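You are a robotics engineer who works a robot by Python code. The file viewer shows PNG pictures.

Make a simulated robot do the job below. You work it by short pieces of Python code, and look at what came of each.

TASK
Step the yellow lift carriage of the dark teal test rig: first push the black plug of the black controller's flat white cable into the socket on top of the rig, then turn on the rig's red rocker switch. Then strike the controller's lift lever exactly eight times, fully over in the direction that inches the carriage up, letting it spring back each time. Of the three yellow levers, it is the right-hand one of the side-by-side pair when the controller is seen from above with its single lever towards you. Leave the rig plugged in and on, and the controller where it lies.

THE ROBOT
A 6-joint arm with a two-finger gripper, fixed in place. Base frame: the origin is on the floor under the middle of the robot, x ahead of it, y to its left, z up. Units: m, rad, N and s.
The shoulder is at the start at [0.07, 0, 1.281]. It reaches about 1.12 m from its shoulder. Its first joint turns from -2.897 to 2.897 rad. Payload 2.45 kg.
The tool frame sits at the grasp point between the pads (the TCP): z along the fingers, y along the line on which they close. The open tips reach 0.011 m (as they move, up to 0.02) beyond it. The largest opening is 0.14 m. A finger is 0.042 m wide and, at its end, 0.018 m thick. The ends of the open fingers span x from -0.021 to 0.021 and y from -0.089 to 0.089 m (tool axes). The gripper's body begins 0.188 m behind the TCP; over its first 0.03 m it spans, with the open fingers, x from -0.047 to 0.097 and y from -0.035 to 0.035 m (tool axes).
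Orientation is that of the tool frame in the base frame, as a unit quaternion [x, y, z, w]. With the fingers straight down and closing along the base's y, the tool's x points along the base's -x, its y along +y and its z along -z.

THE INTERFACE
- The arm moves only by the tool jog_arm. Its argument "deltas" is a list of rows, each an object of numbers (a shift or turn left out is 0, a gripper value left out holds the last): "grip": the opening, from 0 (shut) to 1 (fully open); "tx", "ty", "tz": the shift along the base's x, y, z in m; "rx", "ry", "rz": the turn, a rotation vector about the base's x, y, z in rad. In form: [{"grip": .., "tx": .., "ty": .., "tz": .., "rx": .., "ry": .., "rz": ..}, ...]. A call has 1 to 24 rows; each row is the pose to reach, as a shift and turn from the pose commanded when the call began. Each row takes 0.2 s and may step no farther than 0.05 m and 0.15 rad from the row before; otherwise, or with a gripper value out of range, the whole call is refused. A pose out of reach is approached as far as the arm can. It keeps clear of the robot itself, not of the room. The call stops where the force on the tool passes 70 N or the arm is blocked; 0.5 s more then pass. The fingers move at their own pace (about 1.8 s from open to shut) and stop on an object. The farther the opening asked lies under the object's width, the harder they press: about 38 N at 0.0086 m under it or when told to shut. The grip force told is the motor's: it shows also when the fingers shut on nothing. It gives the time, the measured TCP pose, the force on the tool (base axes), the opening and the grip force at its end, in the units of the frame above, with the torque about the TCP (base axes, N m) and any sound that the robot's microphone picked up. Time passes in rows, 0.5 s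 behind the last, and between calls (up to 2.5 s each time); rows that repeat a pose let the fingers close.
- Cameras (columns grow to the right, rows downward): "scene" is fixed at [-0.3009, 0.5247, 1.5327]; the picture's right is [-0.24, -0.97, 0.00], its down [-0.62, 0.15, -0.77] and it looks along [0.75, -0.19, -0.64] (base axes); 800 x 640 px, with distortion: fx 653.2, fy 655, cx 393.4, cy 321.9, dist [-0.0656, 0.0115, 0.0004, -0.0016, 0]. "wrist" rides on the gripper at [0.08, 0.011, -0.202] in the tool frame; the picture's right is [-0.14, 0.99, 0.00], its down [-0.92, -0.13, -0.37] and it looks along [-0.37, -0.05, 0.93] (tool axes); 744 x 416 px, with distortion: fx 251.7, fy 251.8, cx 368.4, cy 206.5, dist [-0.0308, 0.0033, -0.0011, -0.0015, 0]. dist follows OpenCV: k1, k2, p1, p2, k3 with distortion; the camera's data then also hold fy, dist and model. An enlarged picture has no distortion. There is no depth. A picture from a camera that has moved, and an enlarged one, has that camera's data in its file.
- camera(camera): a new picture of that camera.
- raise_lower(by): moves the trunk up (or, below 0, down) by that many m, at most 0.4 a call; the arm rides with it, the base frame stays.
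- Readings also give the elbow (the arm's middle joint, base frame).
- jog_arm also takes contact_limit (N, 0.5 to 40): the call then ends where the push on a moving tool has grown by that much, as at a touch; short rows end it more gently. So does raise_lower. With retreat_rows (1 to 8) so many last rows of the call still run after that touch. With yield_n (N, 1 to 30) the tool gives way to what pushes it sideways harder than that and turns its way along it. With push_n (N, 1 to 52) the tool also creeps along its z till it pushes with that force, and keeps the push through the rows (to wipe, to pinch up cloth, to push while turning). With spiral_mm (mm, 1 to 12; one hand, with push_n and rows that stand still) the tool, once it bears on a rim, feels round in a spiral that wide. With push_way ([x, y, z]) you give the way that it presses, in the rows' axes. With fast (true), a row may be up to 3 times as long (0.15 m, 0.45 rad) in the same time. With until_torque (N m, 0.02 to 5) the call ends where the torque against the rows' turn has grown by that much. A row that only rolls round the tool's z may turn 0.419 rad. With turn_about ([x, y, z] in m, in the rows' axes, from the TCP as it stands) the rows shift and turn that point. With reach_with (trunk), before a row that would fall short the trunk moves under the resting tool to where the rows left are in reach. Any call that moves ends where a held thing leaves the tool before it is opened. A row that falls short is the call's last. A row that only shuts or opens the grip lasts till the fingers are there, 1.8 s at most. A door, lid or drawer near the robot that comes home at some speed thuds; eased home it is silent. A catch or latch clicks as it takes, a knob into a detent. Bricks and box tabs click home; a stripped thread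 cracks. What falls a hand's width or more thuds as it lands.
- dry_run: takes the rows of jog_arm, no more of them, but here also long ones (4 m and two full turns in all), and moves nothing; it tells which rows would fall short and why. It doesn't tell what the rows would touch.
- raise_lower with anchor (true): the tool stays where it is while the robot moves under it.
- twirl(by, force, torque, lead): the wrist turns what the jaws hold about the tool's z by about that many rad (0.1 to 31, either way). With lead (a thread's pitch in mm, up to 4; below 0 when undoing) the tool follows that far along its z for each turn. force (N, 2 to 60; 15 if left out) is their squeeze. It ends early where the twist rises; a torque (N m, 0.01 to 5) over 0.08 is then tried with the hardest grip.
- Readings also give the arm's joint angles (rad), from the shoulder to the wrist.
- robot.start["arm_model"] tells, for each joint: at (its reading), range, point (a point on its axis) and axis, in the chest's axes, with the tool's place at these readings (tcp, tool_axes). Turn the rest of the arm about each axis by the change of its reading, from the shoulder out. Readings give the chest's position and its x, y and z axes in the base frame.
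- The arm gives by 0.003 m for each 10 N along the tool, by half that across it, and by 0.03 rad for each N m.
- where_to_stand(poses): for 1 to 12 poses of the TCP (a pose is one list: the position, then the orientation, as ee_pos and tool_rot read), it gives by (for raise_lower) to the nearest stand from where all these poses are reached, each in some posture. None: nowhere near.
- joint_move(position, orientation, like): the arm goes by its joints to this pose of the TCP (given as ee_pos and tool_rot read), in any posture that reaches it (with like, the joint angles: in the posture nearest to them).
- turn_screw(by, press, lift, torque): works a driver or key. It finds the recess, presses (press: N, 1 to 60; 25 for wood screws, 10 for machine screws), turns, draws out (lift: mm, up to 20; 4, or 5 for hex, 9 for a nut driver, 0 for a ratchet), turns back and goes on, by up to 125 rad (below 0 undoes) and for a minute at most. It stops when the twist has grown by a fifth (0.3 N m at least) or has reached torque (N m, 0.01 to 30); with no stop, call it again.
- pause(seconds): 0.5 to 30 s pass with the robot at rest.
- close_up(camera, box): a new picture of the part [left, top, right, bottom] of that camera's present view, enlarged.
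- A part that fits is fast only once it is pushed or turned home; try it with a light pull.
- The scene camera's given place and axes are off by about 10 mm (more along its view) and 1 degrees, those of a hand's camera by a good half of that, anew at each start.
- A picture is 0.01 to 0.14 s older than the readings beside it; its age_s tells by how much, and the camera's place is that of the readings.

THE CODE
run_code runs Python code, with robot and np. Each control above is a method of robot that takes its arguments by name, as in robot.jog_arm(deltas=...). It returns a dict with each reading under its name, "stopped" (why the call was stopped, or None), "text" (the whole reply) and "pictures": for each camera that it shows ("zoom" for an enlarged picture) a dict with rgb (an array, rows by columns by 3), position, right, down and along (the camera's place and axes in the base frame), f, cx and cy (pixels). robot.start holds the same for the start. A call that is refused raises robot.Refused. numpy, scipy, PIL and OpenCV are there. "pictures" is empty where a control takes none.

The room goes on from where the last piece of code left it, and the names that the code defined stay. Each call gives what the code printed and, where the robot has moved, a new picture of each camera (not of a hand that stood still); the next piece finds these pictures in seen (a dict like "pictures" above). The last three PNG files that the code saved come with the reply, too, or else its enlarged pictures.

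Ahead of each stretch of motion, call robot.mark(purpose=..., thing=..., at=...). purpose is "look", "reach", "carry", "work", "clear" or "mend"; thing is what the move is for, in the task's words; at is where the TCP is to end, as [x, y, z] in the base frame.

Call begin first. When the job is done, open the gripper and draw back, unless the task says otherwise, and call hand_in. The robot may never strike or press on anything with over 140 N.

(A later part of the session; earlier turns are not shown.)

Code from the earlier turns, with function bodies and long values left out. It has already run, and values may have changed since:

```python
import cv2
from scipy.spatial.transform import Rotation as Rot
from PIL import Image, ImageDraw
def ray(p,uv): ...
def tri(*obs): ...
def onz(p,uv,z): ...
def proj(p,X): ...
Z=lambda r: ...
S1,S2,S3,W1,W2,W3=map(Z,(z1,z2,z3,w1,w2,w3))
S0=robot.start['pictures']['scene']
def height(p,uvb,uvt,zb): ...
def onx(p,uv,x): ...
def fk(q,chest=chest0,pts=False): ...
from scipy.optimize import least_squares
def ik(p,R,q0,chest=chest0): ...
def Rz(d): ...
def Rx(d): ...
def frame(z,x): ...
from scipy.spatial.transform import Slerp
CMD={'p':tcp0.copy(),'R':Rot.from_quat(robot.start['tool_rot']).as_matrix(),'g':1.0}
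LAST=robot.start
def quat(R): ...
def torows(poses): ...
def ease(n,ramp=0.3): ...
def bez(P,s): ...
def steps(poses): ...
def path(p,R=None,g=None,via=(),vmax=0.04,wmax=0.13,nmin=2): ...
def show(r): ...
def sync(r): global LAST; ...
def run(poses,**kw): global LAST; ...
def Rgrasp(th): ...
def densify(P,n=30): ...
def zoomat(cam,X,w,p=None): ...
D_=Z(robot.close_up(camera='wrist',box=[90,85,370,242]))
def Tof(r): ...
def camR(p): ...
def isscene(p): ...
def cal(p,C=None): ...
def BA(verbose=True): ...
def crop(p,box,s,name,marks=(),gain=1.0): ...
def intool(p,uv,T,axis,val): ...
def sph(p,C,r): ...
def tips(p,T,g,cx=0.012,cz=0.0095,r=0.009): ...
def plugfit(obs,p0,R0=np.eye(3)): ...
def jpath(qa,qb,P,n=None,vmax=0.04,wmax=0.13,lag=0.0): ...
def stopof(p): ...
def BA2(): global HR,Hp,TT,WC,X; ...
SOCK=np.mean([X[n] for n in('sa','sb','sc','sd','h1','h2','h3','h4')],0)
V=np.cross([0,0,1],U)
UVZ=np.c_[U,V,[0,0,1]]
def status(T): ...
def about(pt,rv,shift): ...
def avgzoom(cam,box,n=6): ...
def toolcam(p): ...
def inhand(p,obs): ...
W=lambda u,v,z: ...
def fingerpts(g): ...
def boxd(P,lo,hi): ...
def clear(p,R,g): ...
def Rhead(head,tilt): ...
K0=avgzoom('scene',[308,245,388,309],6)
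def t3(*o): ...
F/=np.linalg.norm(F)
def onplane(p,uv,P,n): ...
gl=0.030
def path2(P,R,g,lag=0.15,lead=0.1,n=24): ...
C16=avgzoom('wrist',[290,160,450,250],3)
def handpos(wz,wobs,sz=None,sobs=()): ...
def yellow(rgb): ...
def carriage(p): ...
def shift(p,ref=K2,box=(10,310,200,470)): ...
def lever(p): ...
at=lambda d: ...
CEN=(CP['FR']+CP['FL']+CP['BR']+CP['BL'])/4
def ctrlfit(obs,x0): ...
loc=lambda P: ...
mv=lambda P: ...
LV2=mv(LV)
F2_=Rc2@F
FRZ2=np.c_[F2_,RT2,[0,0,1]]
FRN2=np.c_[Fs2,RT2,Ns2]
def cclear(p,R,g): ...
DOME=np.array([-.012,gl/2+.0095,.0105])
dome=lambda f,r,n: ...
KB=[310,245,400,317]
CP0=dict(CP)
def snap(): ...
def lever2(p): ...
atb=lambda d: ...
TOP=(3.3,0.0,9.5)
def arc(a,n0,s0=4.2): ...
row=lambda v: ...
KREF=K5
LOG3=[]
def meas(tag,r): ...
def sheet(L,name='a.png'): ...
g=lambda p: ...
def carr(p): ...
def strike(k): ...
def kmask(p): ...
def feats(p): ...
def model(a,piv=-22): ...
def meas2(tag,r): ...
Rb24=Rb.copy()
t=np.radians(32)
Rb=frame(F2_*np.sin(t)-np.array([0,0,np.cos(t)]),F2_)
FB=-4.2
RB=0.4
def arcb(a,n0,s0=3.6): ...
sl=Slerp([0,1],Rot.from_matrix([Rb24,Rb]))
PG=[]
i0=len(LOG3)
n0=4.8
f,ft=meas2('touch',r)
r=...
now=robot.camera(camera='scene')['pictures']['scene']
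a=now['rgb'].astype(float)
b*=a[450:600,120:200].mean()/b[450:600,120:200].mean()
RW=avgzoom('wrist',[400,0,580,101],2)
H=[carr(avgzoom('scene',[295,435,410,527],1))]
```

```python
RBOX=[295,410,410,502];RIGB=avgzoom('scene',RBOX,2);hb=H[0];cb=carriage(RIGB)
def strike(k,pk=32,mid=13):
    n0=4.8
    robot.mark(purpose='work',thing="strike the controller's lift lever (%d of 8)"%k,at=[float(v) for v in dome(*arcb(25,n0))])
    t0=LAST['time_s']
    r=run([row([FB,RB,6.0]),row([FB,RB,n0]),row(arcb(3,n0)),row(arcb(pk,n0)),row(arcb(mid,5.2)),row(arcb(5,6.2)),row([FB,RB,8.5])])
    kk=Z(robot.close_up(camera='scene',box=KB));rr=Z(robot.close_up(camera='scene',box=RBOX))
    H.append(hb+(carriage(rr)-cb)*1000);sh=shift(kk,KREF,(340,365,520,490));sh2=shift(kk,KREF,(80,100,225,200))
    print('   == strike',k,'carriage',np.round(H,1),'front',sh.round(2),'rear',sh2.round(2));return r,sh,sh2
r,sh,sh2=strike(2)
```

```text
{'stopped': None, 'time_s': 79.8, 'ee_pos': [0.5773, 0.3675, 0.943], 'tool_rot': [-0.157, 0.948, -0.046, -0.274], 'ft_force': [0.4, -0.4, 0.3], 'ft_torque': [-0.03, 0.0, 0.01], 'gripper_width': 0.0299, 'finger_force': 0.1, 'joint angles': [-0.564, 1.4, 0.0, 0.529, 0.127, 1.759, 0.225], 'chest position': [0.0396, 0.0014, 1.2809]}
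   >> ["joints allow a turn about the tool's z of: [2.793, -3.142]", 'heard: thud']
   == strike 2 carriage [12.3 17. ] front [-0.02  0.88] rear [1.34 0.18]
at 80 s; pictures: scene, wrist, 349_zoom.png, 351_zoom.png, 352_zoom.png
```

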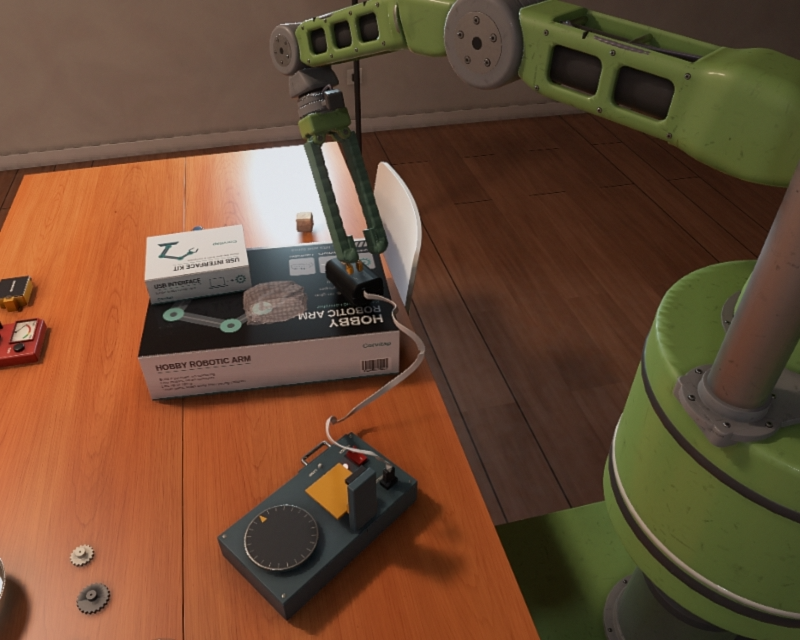

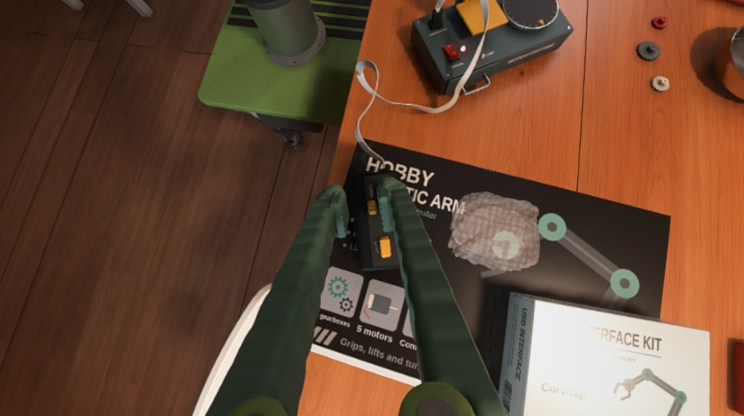

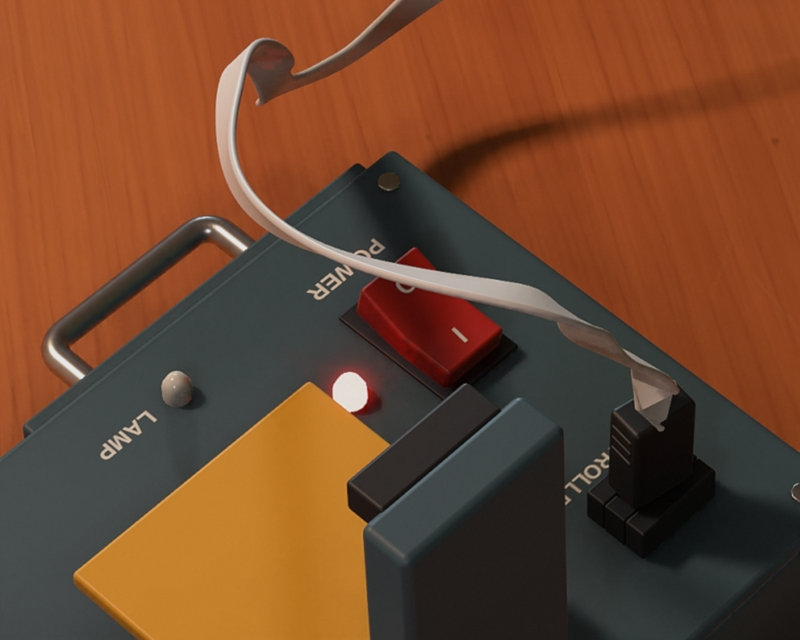

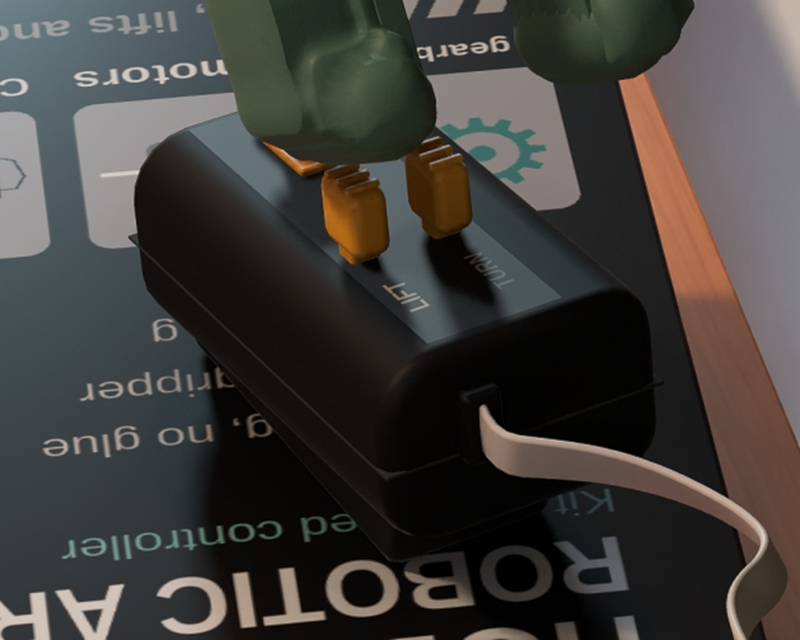

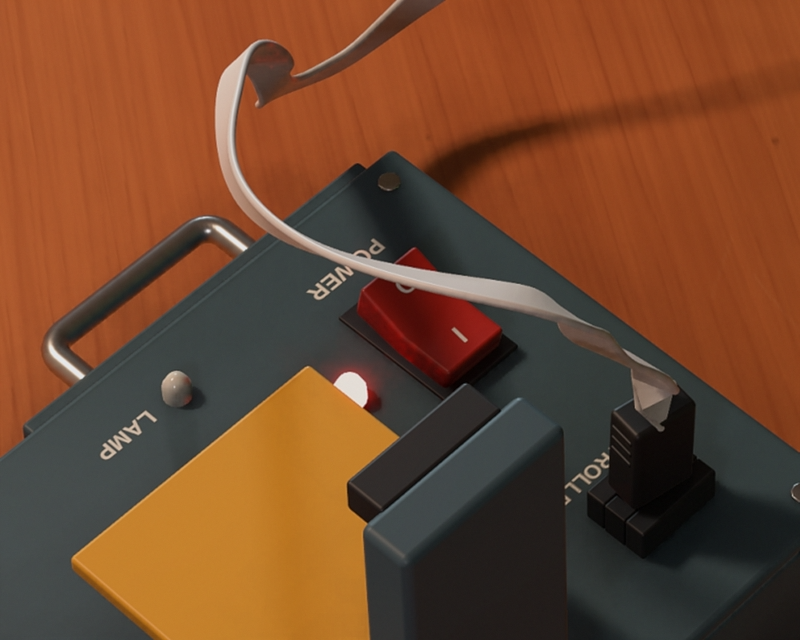

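```python
KR2=LOG3[-2][1]['k']
def creep():
    kk=Z(robot.close_up(camera='scene',box=KB));s=shift(kk,KR2,(345,268,440,318))*6;q=cal(kk)
    return FRZ2.T@(onz(q,np.array([403,294])+s,.904)-onz(q,(403,294),.904))*1000
def strikes(ks):
    global FB,RB
    for k in ks:
        c=creep();print('creep',c.round(2))
        if np.linalg.norm(c)>6: break
        FB=-4.2+c[0];RB=0.4+c[1]
        r,sh,sh2=strike(k,32,14)
        if r['stopped'] or H[-1]-H[-2]<3.3 or 'thud' not in r['text']: print('check');break
strikes([3,4,5])
```

```text
creep [ 1.13 -0.25  0.  ]
{'stopped': None, 'time_s': 81.5, 'ee_pos': [0.5743, 0.3659, 0.9442], 'tool_rot': [-0.156, 0.948, -0.045, -0.275], 'ft_force': [-0.4, 0.7, 0.5], 'ft_torque': [-0.02, -0.04, -0.01], 'gripper_width': 0.0299, 'finger_force': 0.0, 'joint angles': [-0.562, 1.386, 0.0, 0.562, 0.127, 1.742, 0.222], 'chest position': [0.0391, 0.0012, 1.2809]}
   >> ["joints allow a turn about the tool's z of: [2.793, -3.142]", 'heard: thud']
   == strike 3 carriage [12.3 17.  22.5] front [0.53 0.95] rear [1.86 0.19]
creep [ 1.46 -0.68  0.  ]
{'stopped': None, 'time_s': 83.5, 'ee_pos': [0.5753, 0.3671, 0.9437], 'tool_rot': [-0.157, 0.948, -0.046, -0.274], 'ft_force': [-0.3, -0.2, -0.1], 'ft_torque': [-0.01, 0.03, -0.04], 'gripper_width': 0.0299, 'finger_force': 0.0, 'joint angles': [-0.564, 1.386, 0.0, 0.56, 0.127, 1.744, 0.225], 'chest position': [0.0396, 0.0013, 1.2809]}
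   >> ["joints allow a turn about the tool's z of: [2.793, -3.142]", 'heard: thud']
   == strike 4 carriage [12.3 17.  22.5 27.6] front [0.54 0.96] rear [1.83 0.26]
creep [ 1.53 -0.61  0.  ]
{'stopped': None, 'time_s': 85.2, 'ee_pos': [0.5747, 0.366, 0.9435], 'tool_rot': [-0.157, 0.948, -0.046, -0.274], 'ft_force': [1.1, 0.7, 0.1], 'ft_torque': [-0.01, 0.04, 0.0], 'gripper_width': 0.0299, 'finger_force': 0.0, 'joint angles': [-0.562, 1.384, 0.0, 0.564, 0.127, 1.74, 0.222], 'chest position': [0.0395, 0.0013, 1.2809]}
   >> ["joints allow a turn about the tool's z of: [2.793, -3.142]", 'heard: thud']
   == strike 5 carriage [12.3 17.  22.5 27.6 34.1] front [2.18 2.34] rear [3.96 1.27]
at 85 s; pictures: scene, wrist, 362_zoom.png, 364_zoom.png, 365_zoom.png
```

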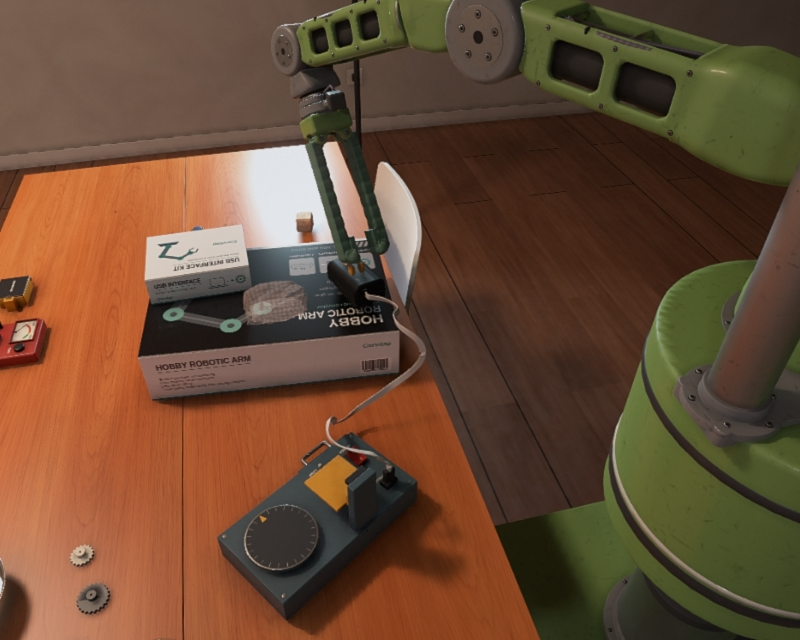

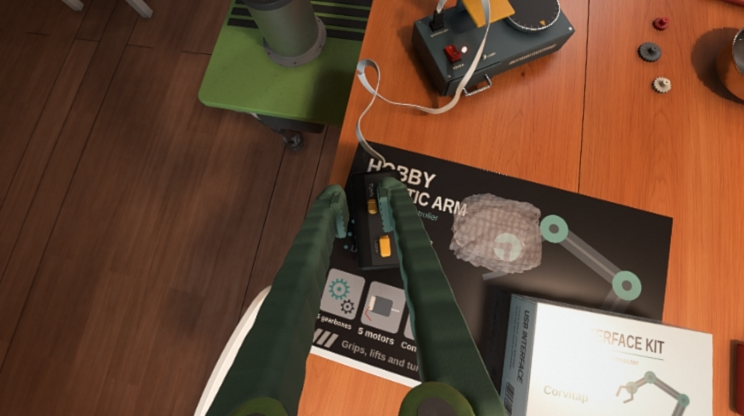

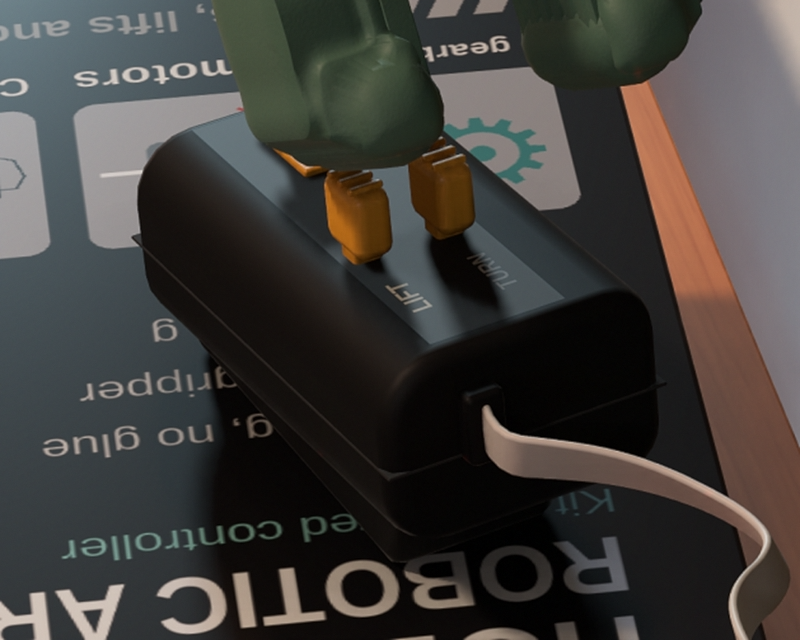

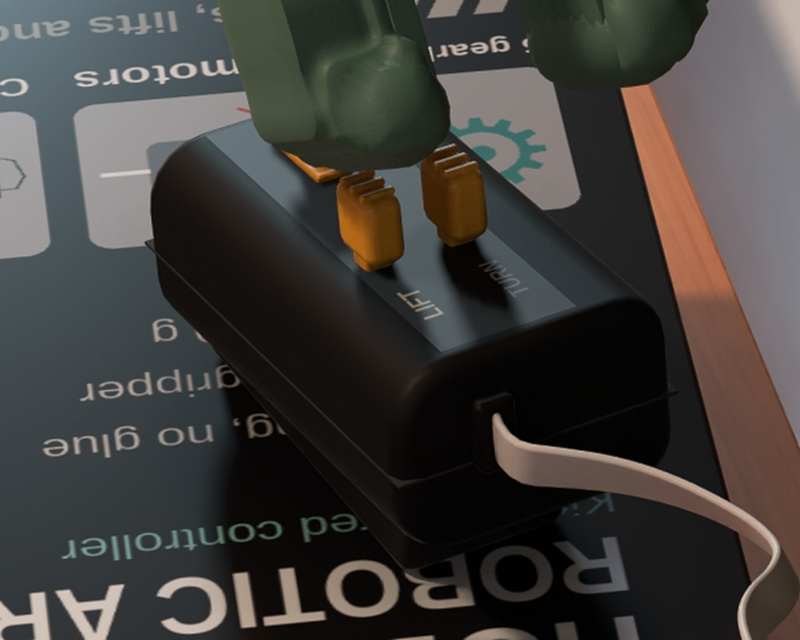

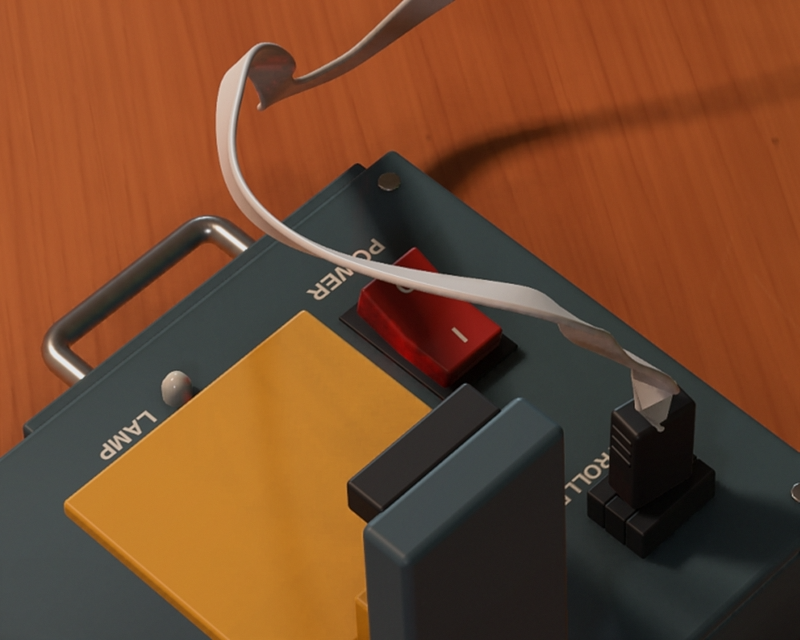

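```python
def creep():
    kk=Z(robot.close_up(camera='scene',box=KB));g=lambda a:cv2.cvtColor(np.asarray(a).astype(np.float32),cv2.COLOR_RGB2GRAY)
    m=cv2.matchTemplate(g(kk['rgb'])[200:420,280:560],g(KR2['rgb'])[268:318,345:440],cv2.TM_CCOEFF_NORMED);y,x=np.unravel_index(m.argmax(),m.shape);s=np.array([x+280-345,y+200-268]);q=cal(kk);print('match',round(float(m.max()),2),s)
    return FRZ2.T@(onz(q,np.array([403,294])+s,.904)-onz(q,(403,294),.904))*1000
def strike(k,pk,mid,hover):
    n0=4.8
    robot.mark(purpose='work',thing="strike the controller's lift lever (%d of 8)"%k,at=[float(v) for v in dome(*arcb(25,n0))])
    r=run(([row([FB,RB,8.2])] if hover else [])+[row([FB,RB,6.0]),row([FB,RB,n0]),row(arcb(3,n0)),row(arcb(pk,n0)),row(arcb(mid,5.2)),row(arcb(5,6.4)),row([FB,RB,8.5])])
    rr=Z(robot.close_up(camera='scene',box=RBOX));H.append(hb+(carriage(rr)-cb)*1000);print('   == strike',k,'carriage',np.round(H,1));return r
for k in (6,7,8):
    c=creep();dd=np.hypot(-4.2+c[0]-FB,0.4+c[1]-RB);print('creep',c.round(2),dd)
    if dd>4.5: break
    FB=-4.2+c[0];RB=0.4+c[1]
    r=strike(k,30,14,dd>1)
    if r['stopped'] or H[-1]-H[-2]<3.3 or 'thud' not in r['text']: print('check');break
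print(creep())
```

```text
match 0.98 [19 10]
creep [ 4.54 -1.41  0.  ] 3.1144308067170665
{'stopped': None, 'time_s': 87.3, 'ee_pos': [0.5725, 0.3631, 0.9428], 'tool_rot': [-0.157, 0.948, -0.046, -0.274], 'ft_force': [0.1, 0.8, 0.5], 'ft_torque': [0.0, 0.0, 0.0], 'gripper_width': 0.0299, 'finger_force': 0.1, 'joint angles': [-0.562, 1.36, 0.0, 0.614, 0.126, 1.714, 0.218], 'chest position': [0.0395, 0.0014, 1.2809]}
   >> ["joints allow a turn about the tool's z of: [2.793, -3.142]", 'heard: thud']
   == strike 6 carriage [12.3 17.  22.5 27.6 34.1 39.5]
match 0.97 [19 11]
creep [ 4.81 -1.25  0.  ] 0.3110520573458976
{'stopped': None, 'time_s': 89.2, 'ee_pos': [0.572, 0.3641, 0.9431], 'tool_rot': [-0.157, 0.948, -0.046, -0.274], 'ft_force': [-0.5, -0.1, -0.3], 'ft_torque': [-0.03, -0.03, -0.01], 'gripper_width': 0.0299, 'finger_force': 0.1, 'joint angles': [-0.562, 1.365, 0.0, 0.604, 0.127, 1.721, 0.22], 'chest position': [0.0394, 0.0013, 1.2809]}
   >> ["joints allow a turn about the tool's z of: [2.793, -3.142]", 'heard: thud']
   == strike 7 carriage [12.3 17.  22.5 27.6 34.1 39.5 45.8]
match 0.97 [17 11]
creep [ 4.62 -0.94  0.  ] 0.3658052292698791
{'stopped': None, 'time_s': 90.9, 'ee_pos': [0.571, 0.3628, 0.9435], 'tool_rot': [-0.157, 0.948, -0.046, -0.274], 'ft_force': [0.1, 0.6, -0.8], 'ft_torque': [-0.01, 0.02, -0.03], 'gripper_width': 0.0299, 'finger_force': 0.0, 'joint angles': [-0.562, 1.356, 0.0, 0.625, 0.127, 1.709, 0.218], 'chest position': [0.0395, 0.0013, 1.2809]}
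   >> ["joints allow a turn about the tool's z of: [2.793, -3.142]", 'heard: thud']
   == strike 8 carriage [12.3 17.  22.5 27.6 34.1 39.5 45.8 50.4]
match 0.97 [17 12]
[ 4.8909 -0.7891  0.    ]
at 91 s; pictures: scene, wrist, 373_zoom.png, 375_zoom.png, 376_zoom.png
```

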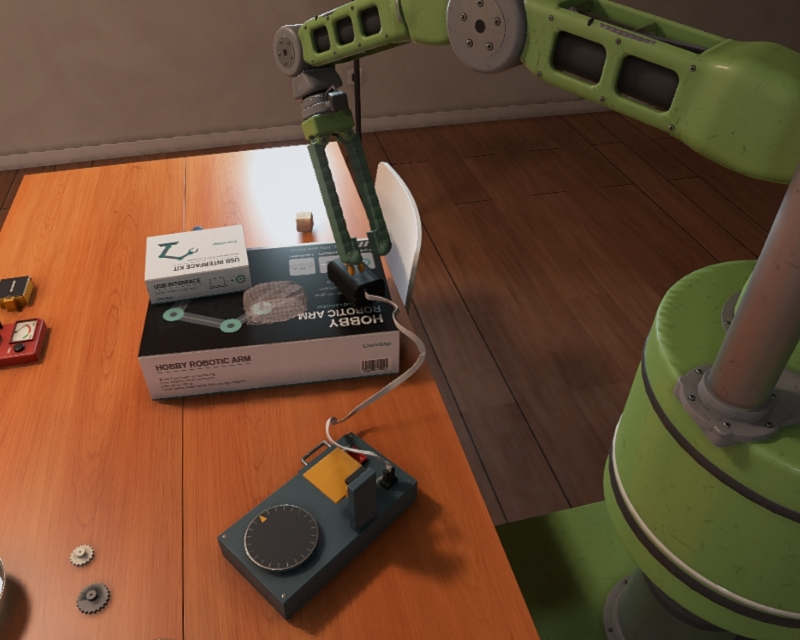

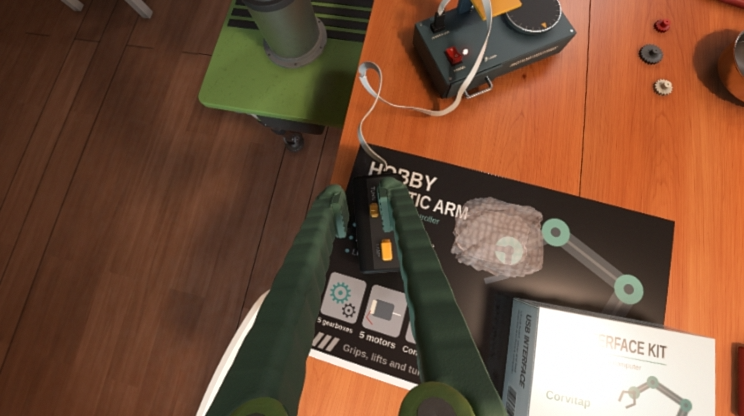

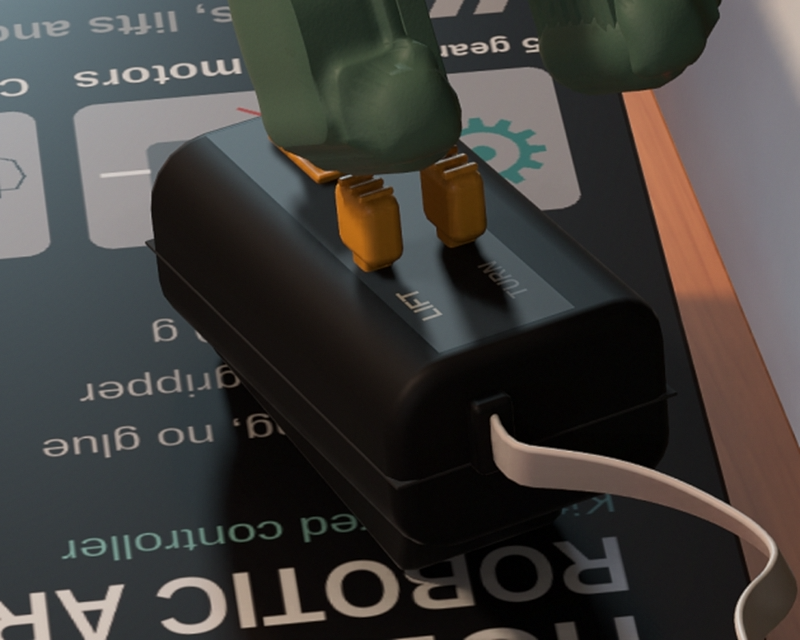

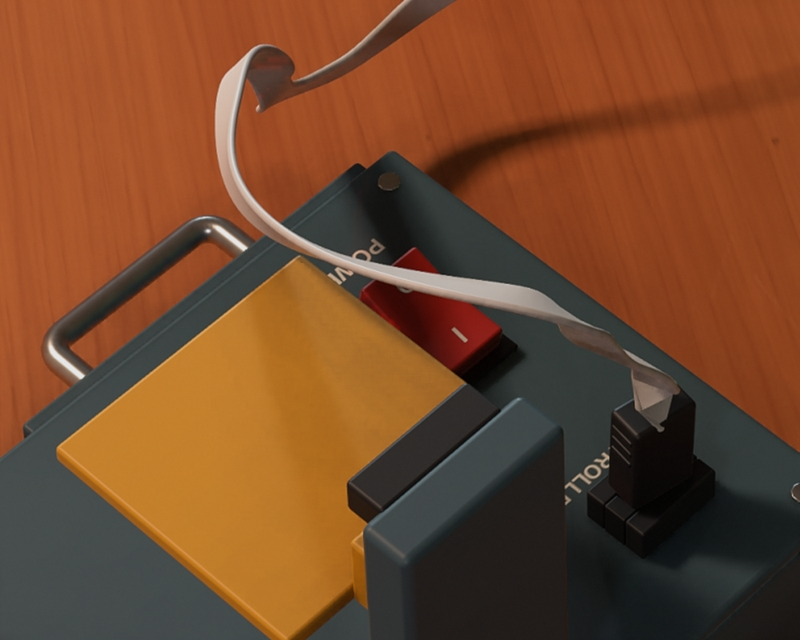

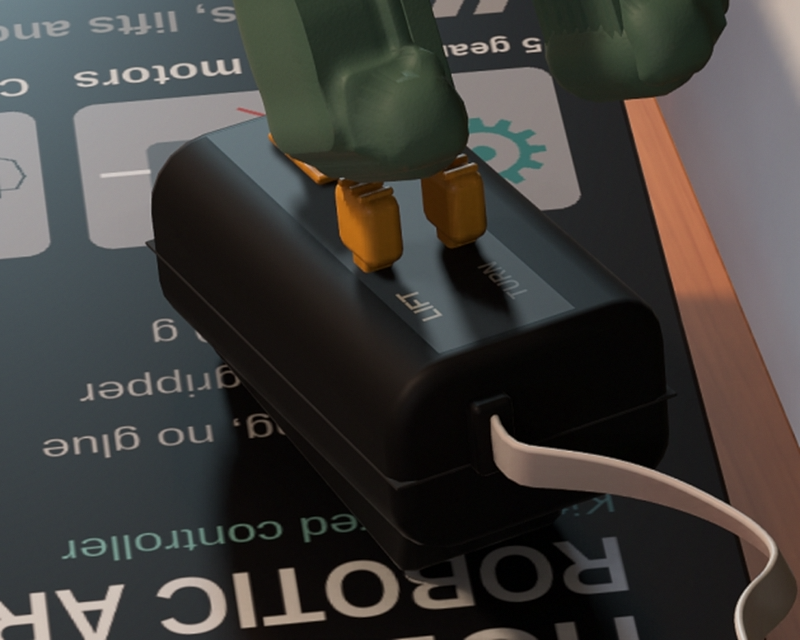

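```python
K6_=avgzoom('scene',KB,3);CP=dict(CP0)
def planar(p,obs,x0):
    q=cal(p);s=least_squares(lambda x:np.concatenate([proj(q,CEN+np.r_[x[:2],0]+Rz(x[2])@(CP0[n]-CEN))-uv for n,uv in obs.items()]),x0,x_scale=[.01,.01,10]);print(s.fun.round(1));return s.x
xo=planar(K0,dict(FR=(665,226),FL=(582,143),BR=(142,456),BL=(67,364)),[0,0,0])
xn=planar(K6_,dict(FR=(441,352),FL=(576,307),BR=(206,134)),[.012,-.018,-88]);print(xo,xn)
xn=xn-xo;Cn=CEN+np.r_[xn[:2],0];Fn=Rz(xn[2])@F
Rcg=frame([0,0,-1],Fn);PCG=Cn+Fn*0.002+[0,0,-0.018+0.0095-0.001];print(PCG)
up=CMD['p']+[0,0,.012]
PH=path(PCG+[0,0,.056],Rcg,None,via=[up+[0,0,.01]],wmax=0.11)
PH=[(p,R,None if i<1 else 0.085/.14) for i,(p,R,g) in enumerate(PH)]
LV2s=LV2.copy();LV2=LV2+FRZ2@[.0049,-.0008,0]
print([cclear(p,R,.03)[:3].round(4) for p,R,g in PH]);LV2=LV2s
robot.mark(purpose='mend',thing='turn the black controller back to where it lay',at=[float(v) for v in PCG])
r=run(PH)
C21=avgzoom('wrist',[265,150,475,268],2);crop(C21,(0,0,744,416),1,'a.png',tips(C21,(PCG,Rcg),.085,cz=.008),gain=1.6)
```

```text
[ 0.2 -1.5  1.5 -0.6 -1.1  1.2 -0.5  0.6]
[-0.3 -0.1  0.3 -0.1  0.1  0.3]
[-0.      0.0005 -0.3956] [  0.0108  -0.0162 -91.6052]
[0.5752 0.3825 0.8918]
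[array([0.0025, 0.0093, 0.0244]), array([0.0085, 0.0135, 0.0272]), array([0.0131, 0.018 , 0.0285]), array([0.0157, 0.0214, 0.0287]), array([0.0158, 0.0224, 0.0277]), array([0.0133, 0.0164, 0.0261]), array([0.0122, 0.0128, 0.0254])]
{'stopped': None, 'time_s': 92.8, 'ee_pos': [0.5759, 0.3809, 0.9484], 'tool_rot': [-0.147, 0.989, 0.0, -0.003], 'ft_force': [0.6, -0.4, 0.5], 'ft_torque': [-0.02, 0.01, 0.01], 'gripper_width': 0.0853, 'finger_force': 0.1, 'joint angles': [-0.646, 0.864, 0.0, 1.525, 0.003, 0.759, 0.349], 'chest position': [0.0394, 0.0013, 1.2809]}
   >> ["joints allow a turn about the tool's z of: [2.618, -3.316]"]
at 93 s; pictures: scene, wrist, a.png
```

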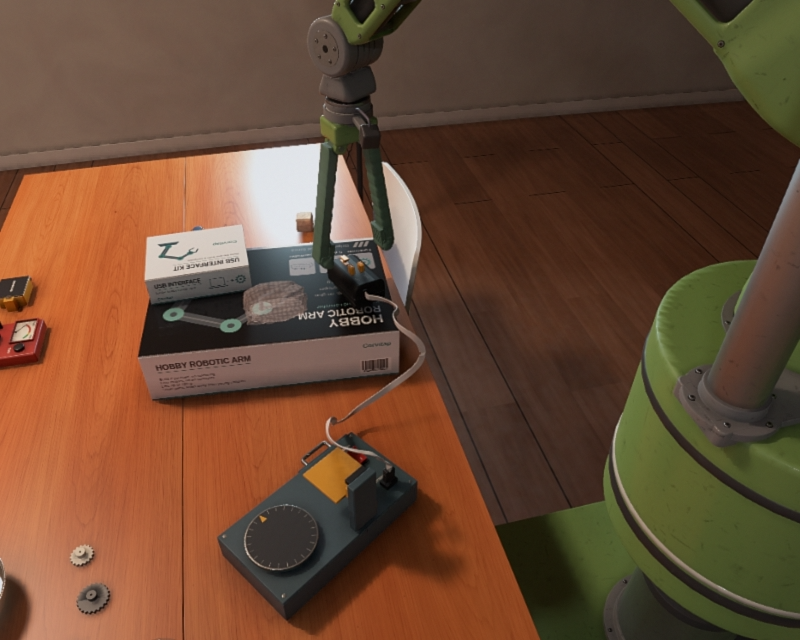

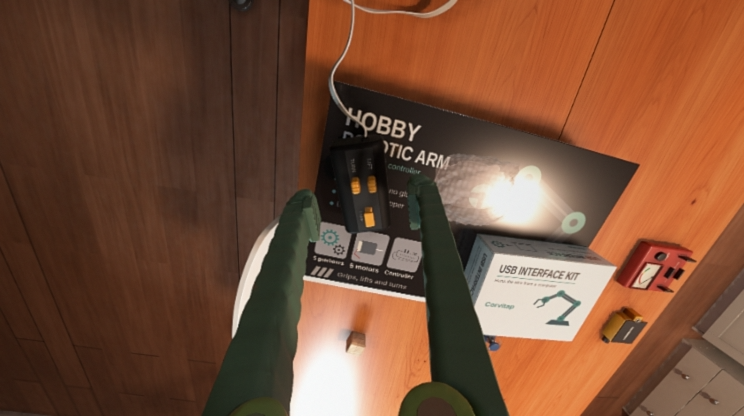

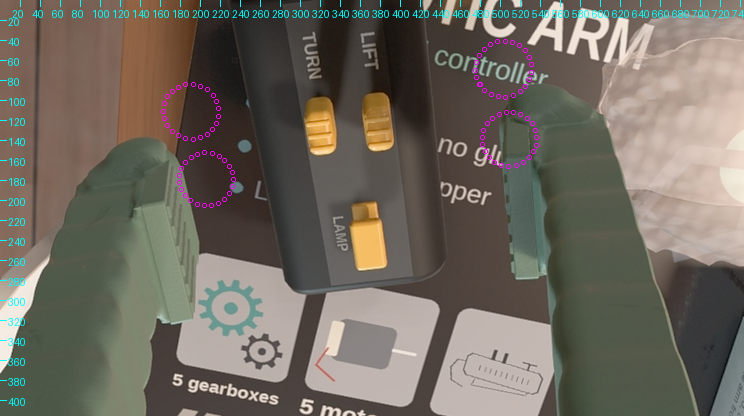

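```python
print('wrap',t3((S2,(64,412)),(W2,(552,222))),onz(cal(C16),(662,295),.858),onz(cal(C16),(704,145),.858))
r=run(path(PCG,Rcg,None,vmax=0.014)+[(PCG,Rcg,0.050/.14),(PCG,Rcg,0.050/.14)])
K7=avgzoom('scene',[295,235,415,331],2);C22=avgzoom('wrist',[265,150,475,268],2)
crop(K7,(0,0,800,640),1,'a.png',gain=1.6);crop(C22,(0,0,744,416),1,'b.png',gain=1.6)
```

```text
wrap (array([0.5771, 0.4675, 0.8597]), [0.003, 0.003]) [0.5948 0.4693 0.858 ] [0.5485 0.468  0.858 ]
{'stopped': None, 'time_s': 95.8, 'ee_pos': [0.5736, 0.3826, 0.8927], 'tool_rot': [-0.148, 0.989, 0.001, 0.001], 'ft_force': [0.2, -0.5, 0.2], 'ft_torque': [-0.02, 0.01, 0.02], 'gripper_width': 0.0585, 'finger_force': 29.1, 'joint angles': [-0.649, 0.951, 0.0, 1.518, 0.002, 0.668, 0.353], 'chest position': [0.0394, 0.0013, 1.2809]}
   >> ['mean force: [-0.06, 0.08, 0.06]', "joints allow a turn about the tool's z of: [2.618, -3.316]"]
at 96 s; pictures: scene, wrist, a.png, b.png
```

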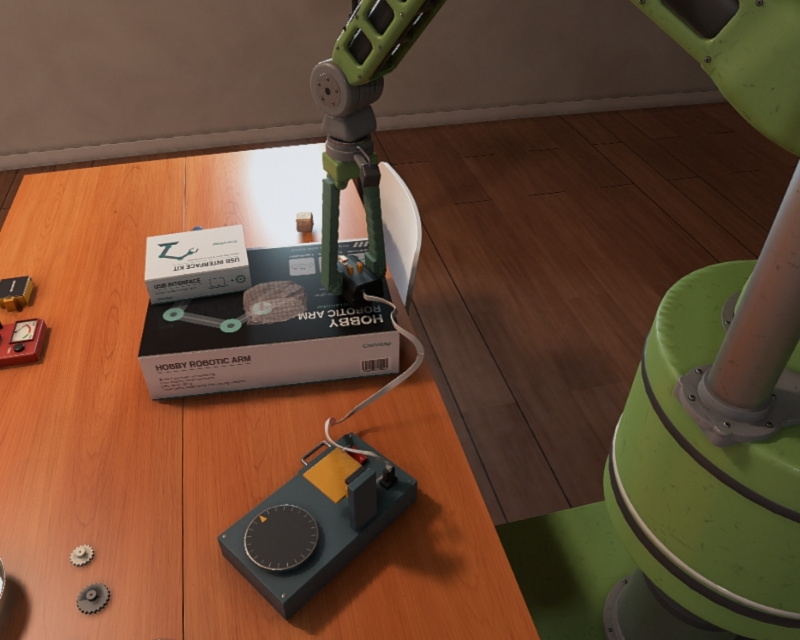

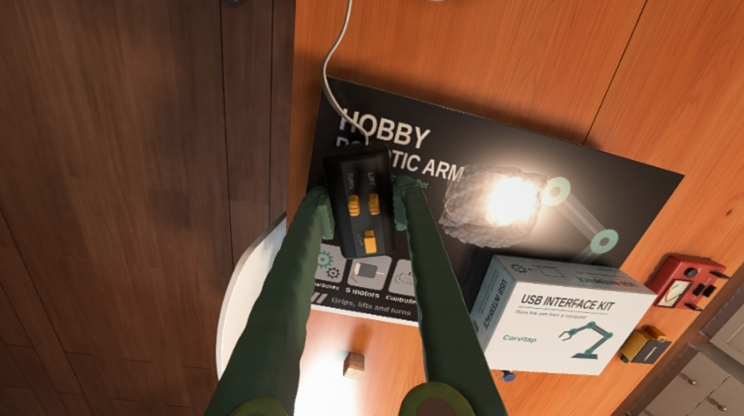

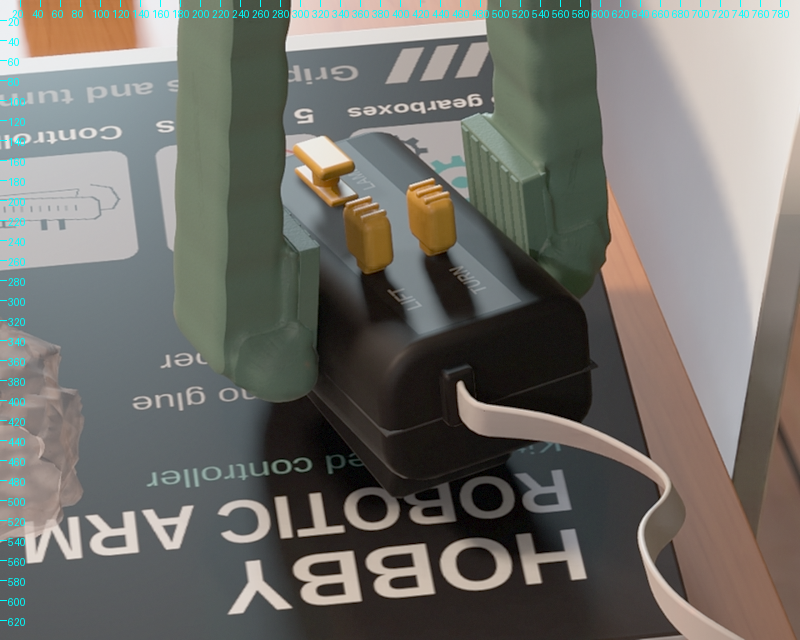

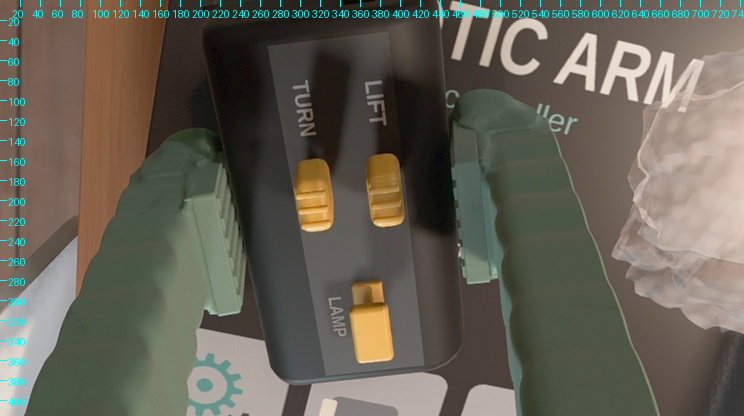

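```python
PT=np.r_[(CEN+F*0.003)[:2],PCG[2]];ang=-xn[2]-0.5
robot.mark(purpose='mend',thing='set the black controller back where it lay',at=[float(v) for v in PT])
PJ=[(PCG+[0,0,.003],Rcg,None)]
for s in ease(18):
    PJ.append((PCG+(PT-PCG)*s**3+[0,0,.005],Rz(ang*s)@Rcg,None))
print(steps(PJ));Rf=PJ[-1][1]
PJ+=[(PT+[0,0,z],Rf,None) for z in (.003,.0012,0,-.0008)]
r=run(PJ)
K8=avgzoom('scene',[295,220,445,340],2)
Image.fromarray(np.hstack([((S2['rgb']/255)**(1/1.6)*255).astype(np.uint8)[100:600,:650],((K8['rgb']/255)**(1/1.6)*255).astype(np.uint8)[100:600,:650]])).save('a.png')
```

```text
(np.float64(0.0030000000000000027), 0.1122921348079265)
{'stopped': None, 'time_s': 100.6, 'ee_pos': [0.568, 0.3962, 0.8944], 'tool_rot': [0.807, -0.591, -0.001, 0.0], 'ft_force': [-0.6, -0.6, 1.5], 'ft_torque': [0.07, 0.13, -0.02], 'gripper_width': 0.0585, 'finger_force': 29.1, 'joint angles': [-0.674, 0.956, 0.0, 1.506, 0.002, 0.677, -1.204], 'chest position': [0.0393, 0.0012, 1.2809]}
   >> ["joints allow a turn about the tool's z of: [4.189, -1.745]"]
at 101 s; pictures: scene, wrist, a.png
```

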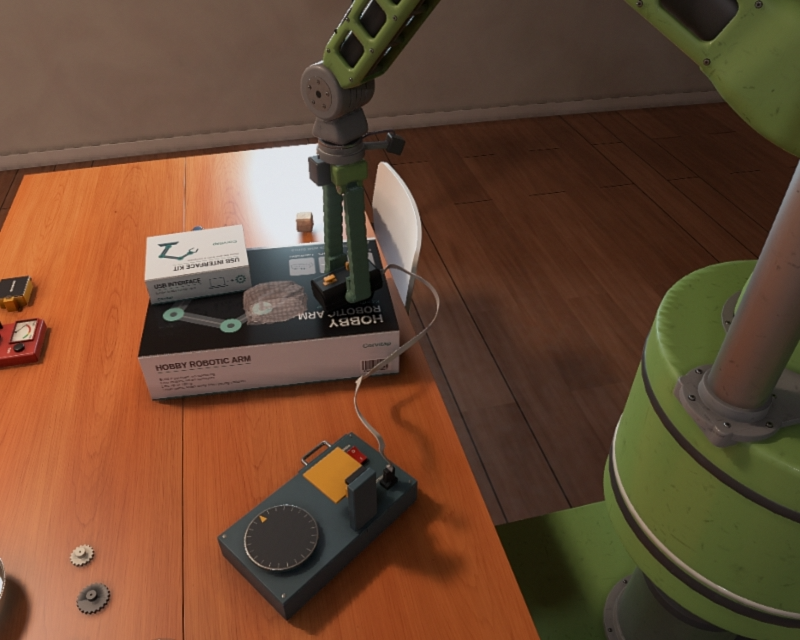

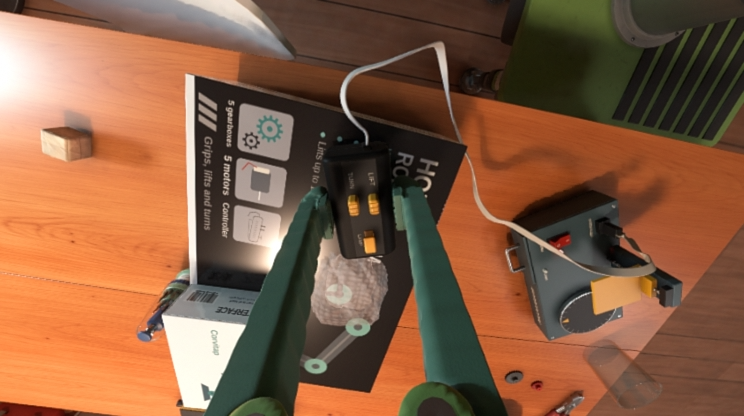

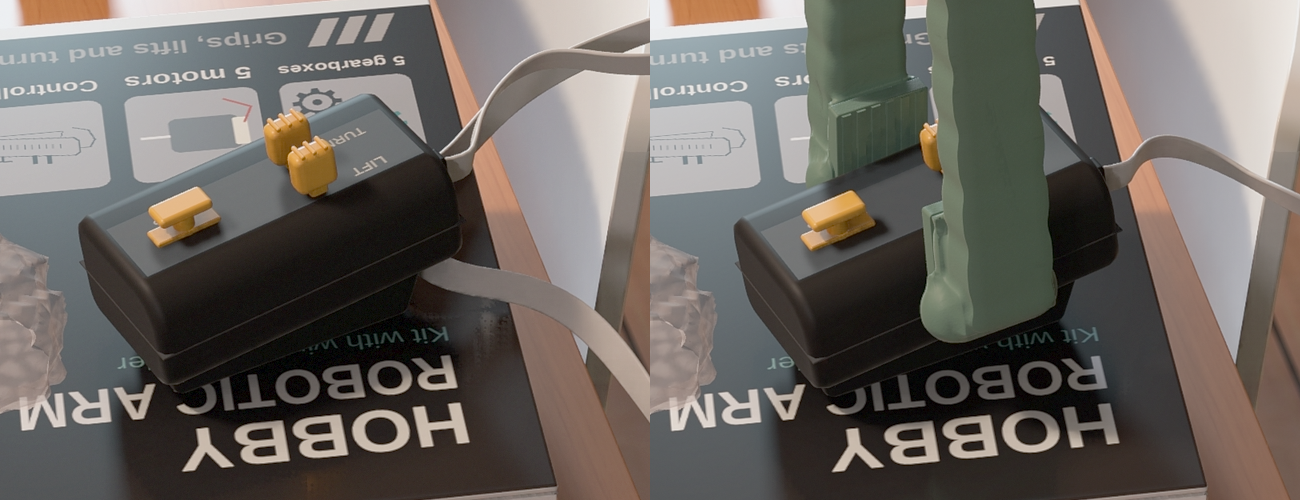

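```python
pend=CMD['p']+[0.0,-0.03,0.17]
robot.mark(purpose='clear',thing='black controller',at=[float(v) for v in pend])
pp=CMD['p']-[0,0,.0004]
r=run([(pp,Rf,None),(pp,Rf,0.066/.14)])
K9=avgzoom('scene',[295,220,445,340],1);sh=shift(K9,K8,(45,280,235,400));print(sh)
if np.linalg.norm(sh)<1.0:
    r=run(path(pend,Rf,0.10/.14,via=[CMD['p']+[0,0,.13]],vmax=0.025))
    K10=avgzoom('scene',[295,220,445,340],2);print(shift(K10,K8,(45,280,235,400)))
    RF=avgzoom('scene',[200,400,440,592],2);print(hb+(carriage(avgzoom('scene',RBOX,1))-cb)*1000)
    wf=robot.camera(camera='wrist')['pictures']['wrist'];RW=zoomat('wrist',W(.04,.05,0),170,wf)
    crop(K10,(0,0,800,640),1,'a.png',gain=1.4);crop(RF,(0,0,800,640),1,'b.png',gain=1.3);crop(RW,(0,0,744,416),1,'c.png',gain=1.4)
```

```text
{'stopped': None, 'time_s': 101.7, 'ee_pos': [0.5666, 0.396, 0.8918], 'tool_rot': [0.806, -0.592, -0.001, 0.0], 'ft_force': [-0.8, 0.2, -0.6], 'ft_torque': [0.01, 0.03, -0.02], 'gripper_width': 0.0663, 'finger_force': 1.3, 'joint angles': [-0.674, 0.96, 0.0, 1.506, 0.002, 0.675, -1.203], 'chest position': [0.0394, 0.0013, 1.2809]}
   >> ["joints allow a turn about the tool's z of: [4.189, -1.745]"]
[-3.2882 -1.8729]
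at 102 s; pictures: scene, wrist, 396_zoom.png
```

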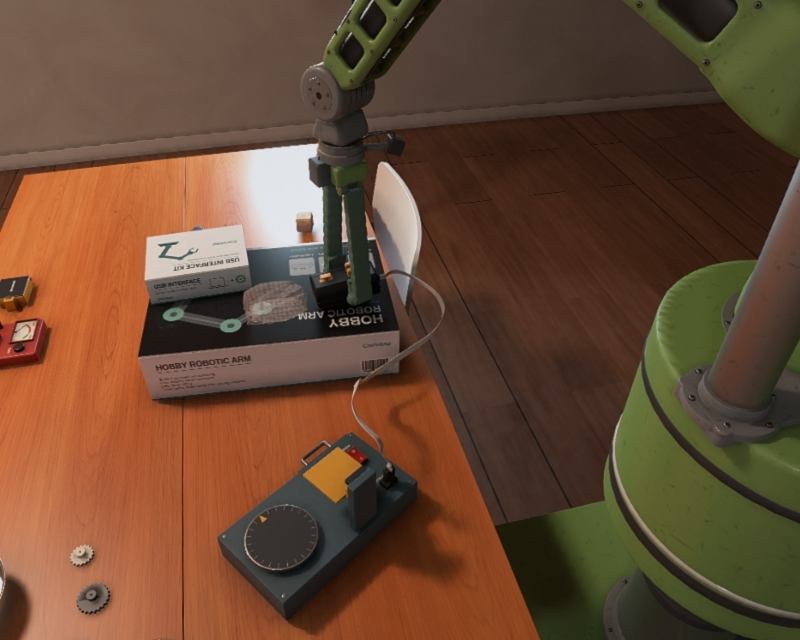

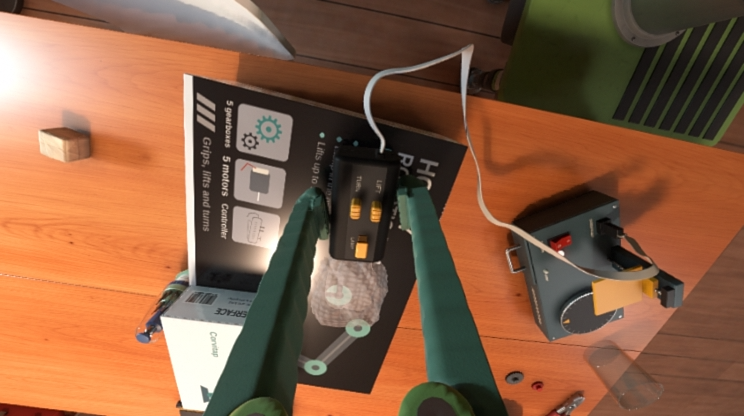

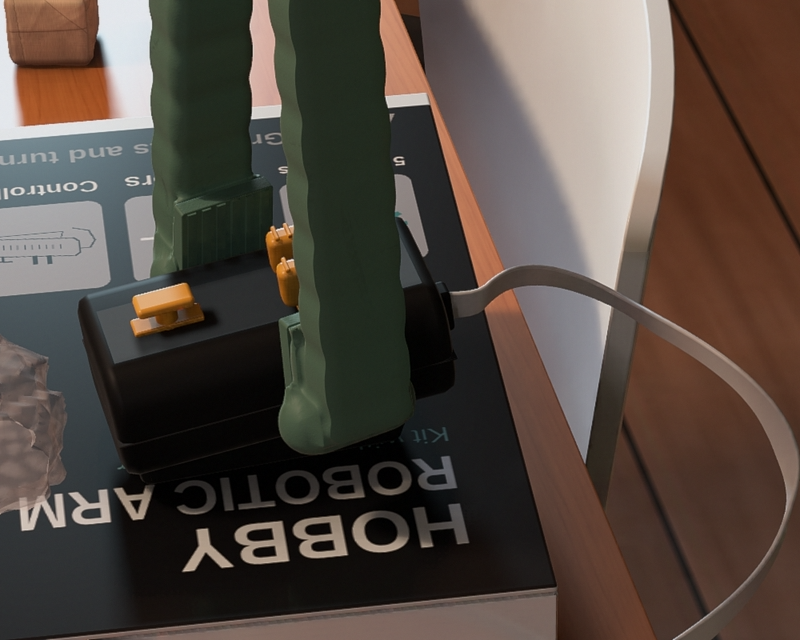

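```python
r=robot.pause(seconds=2);show(r);LAST=r
K11=avgzoom('scene',[303,250,393,322],3);C23=avgzoom('wrist',[250,135,490,270],3)
crop(K11,(0,0,800,640),1,'a.png',gain=2.0);crop(C23,(200,0,520,416),3,'b.png',gain=2.0)
```

```text
{'stopped': None, 'time_s': 104.3, 'ee_pos': [0.5668, 0.3961, 0.8918], 'tool_rot': [0.806, -0.592, -0.001, 0.0], 'ft_force': [-0.6, 1.0, -0.5], 'ft_torque': [-0.05, 0.01, -0.03], 'gripper_width': 0.0663, 'finger_force': 0.9, 'joint angles': [-0.674, 0.96, 0.0, 1.506, 0.002, 0.675, -1.203], 'chest position': [0.0394, 0.0013, 1.2809]}
   >> ['mean force: [-0.35, -0.25, 0.29]']
at 104 s; pictures: scene, wrist, a.png, b.png
```

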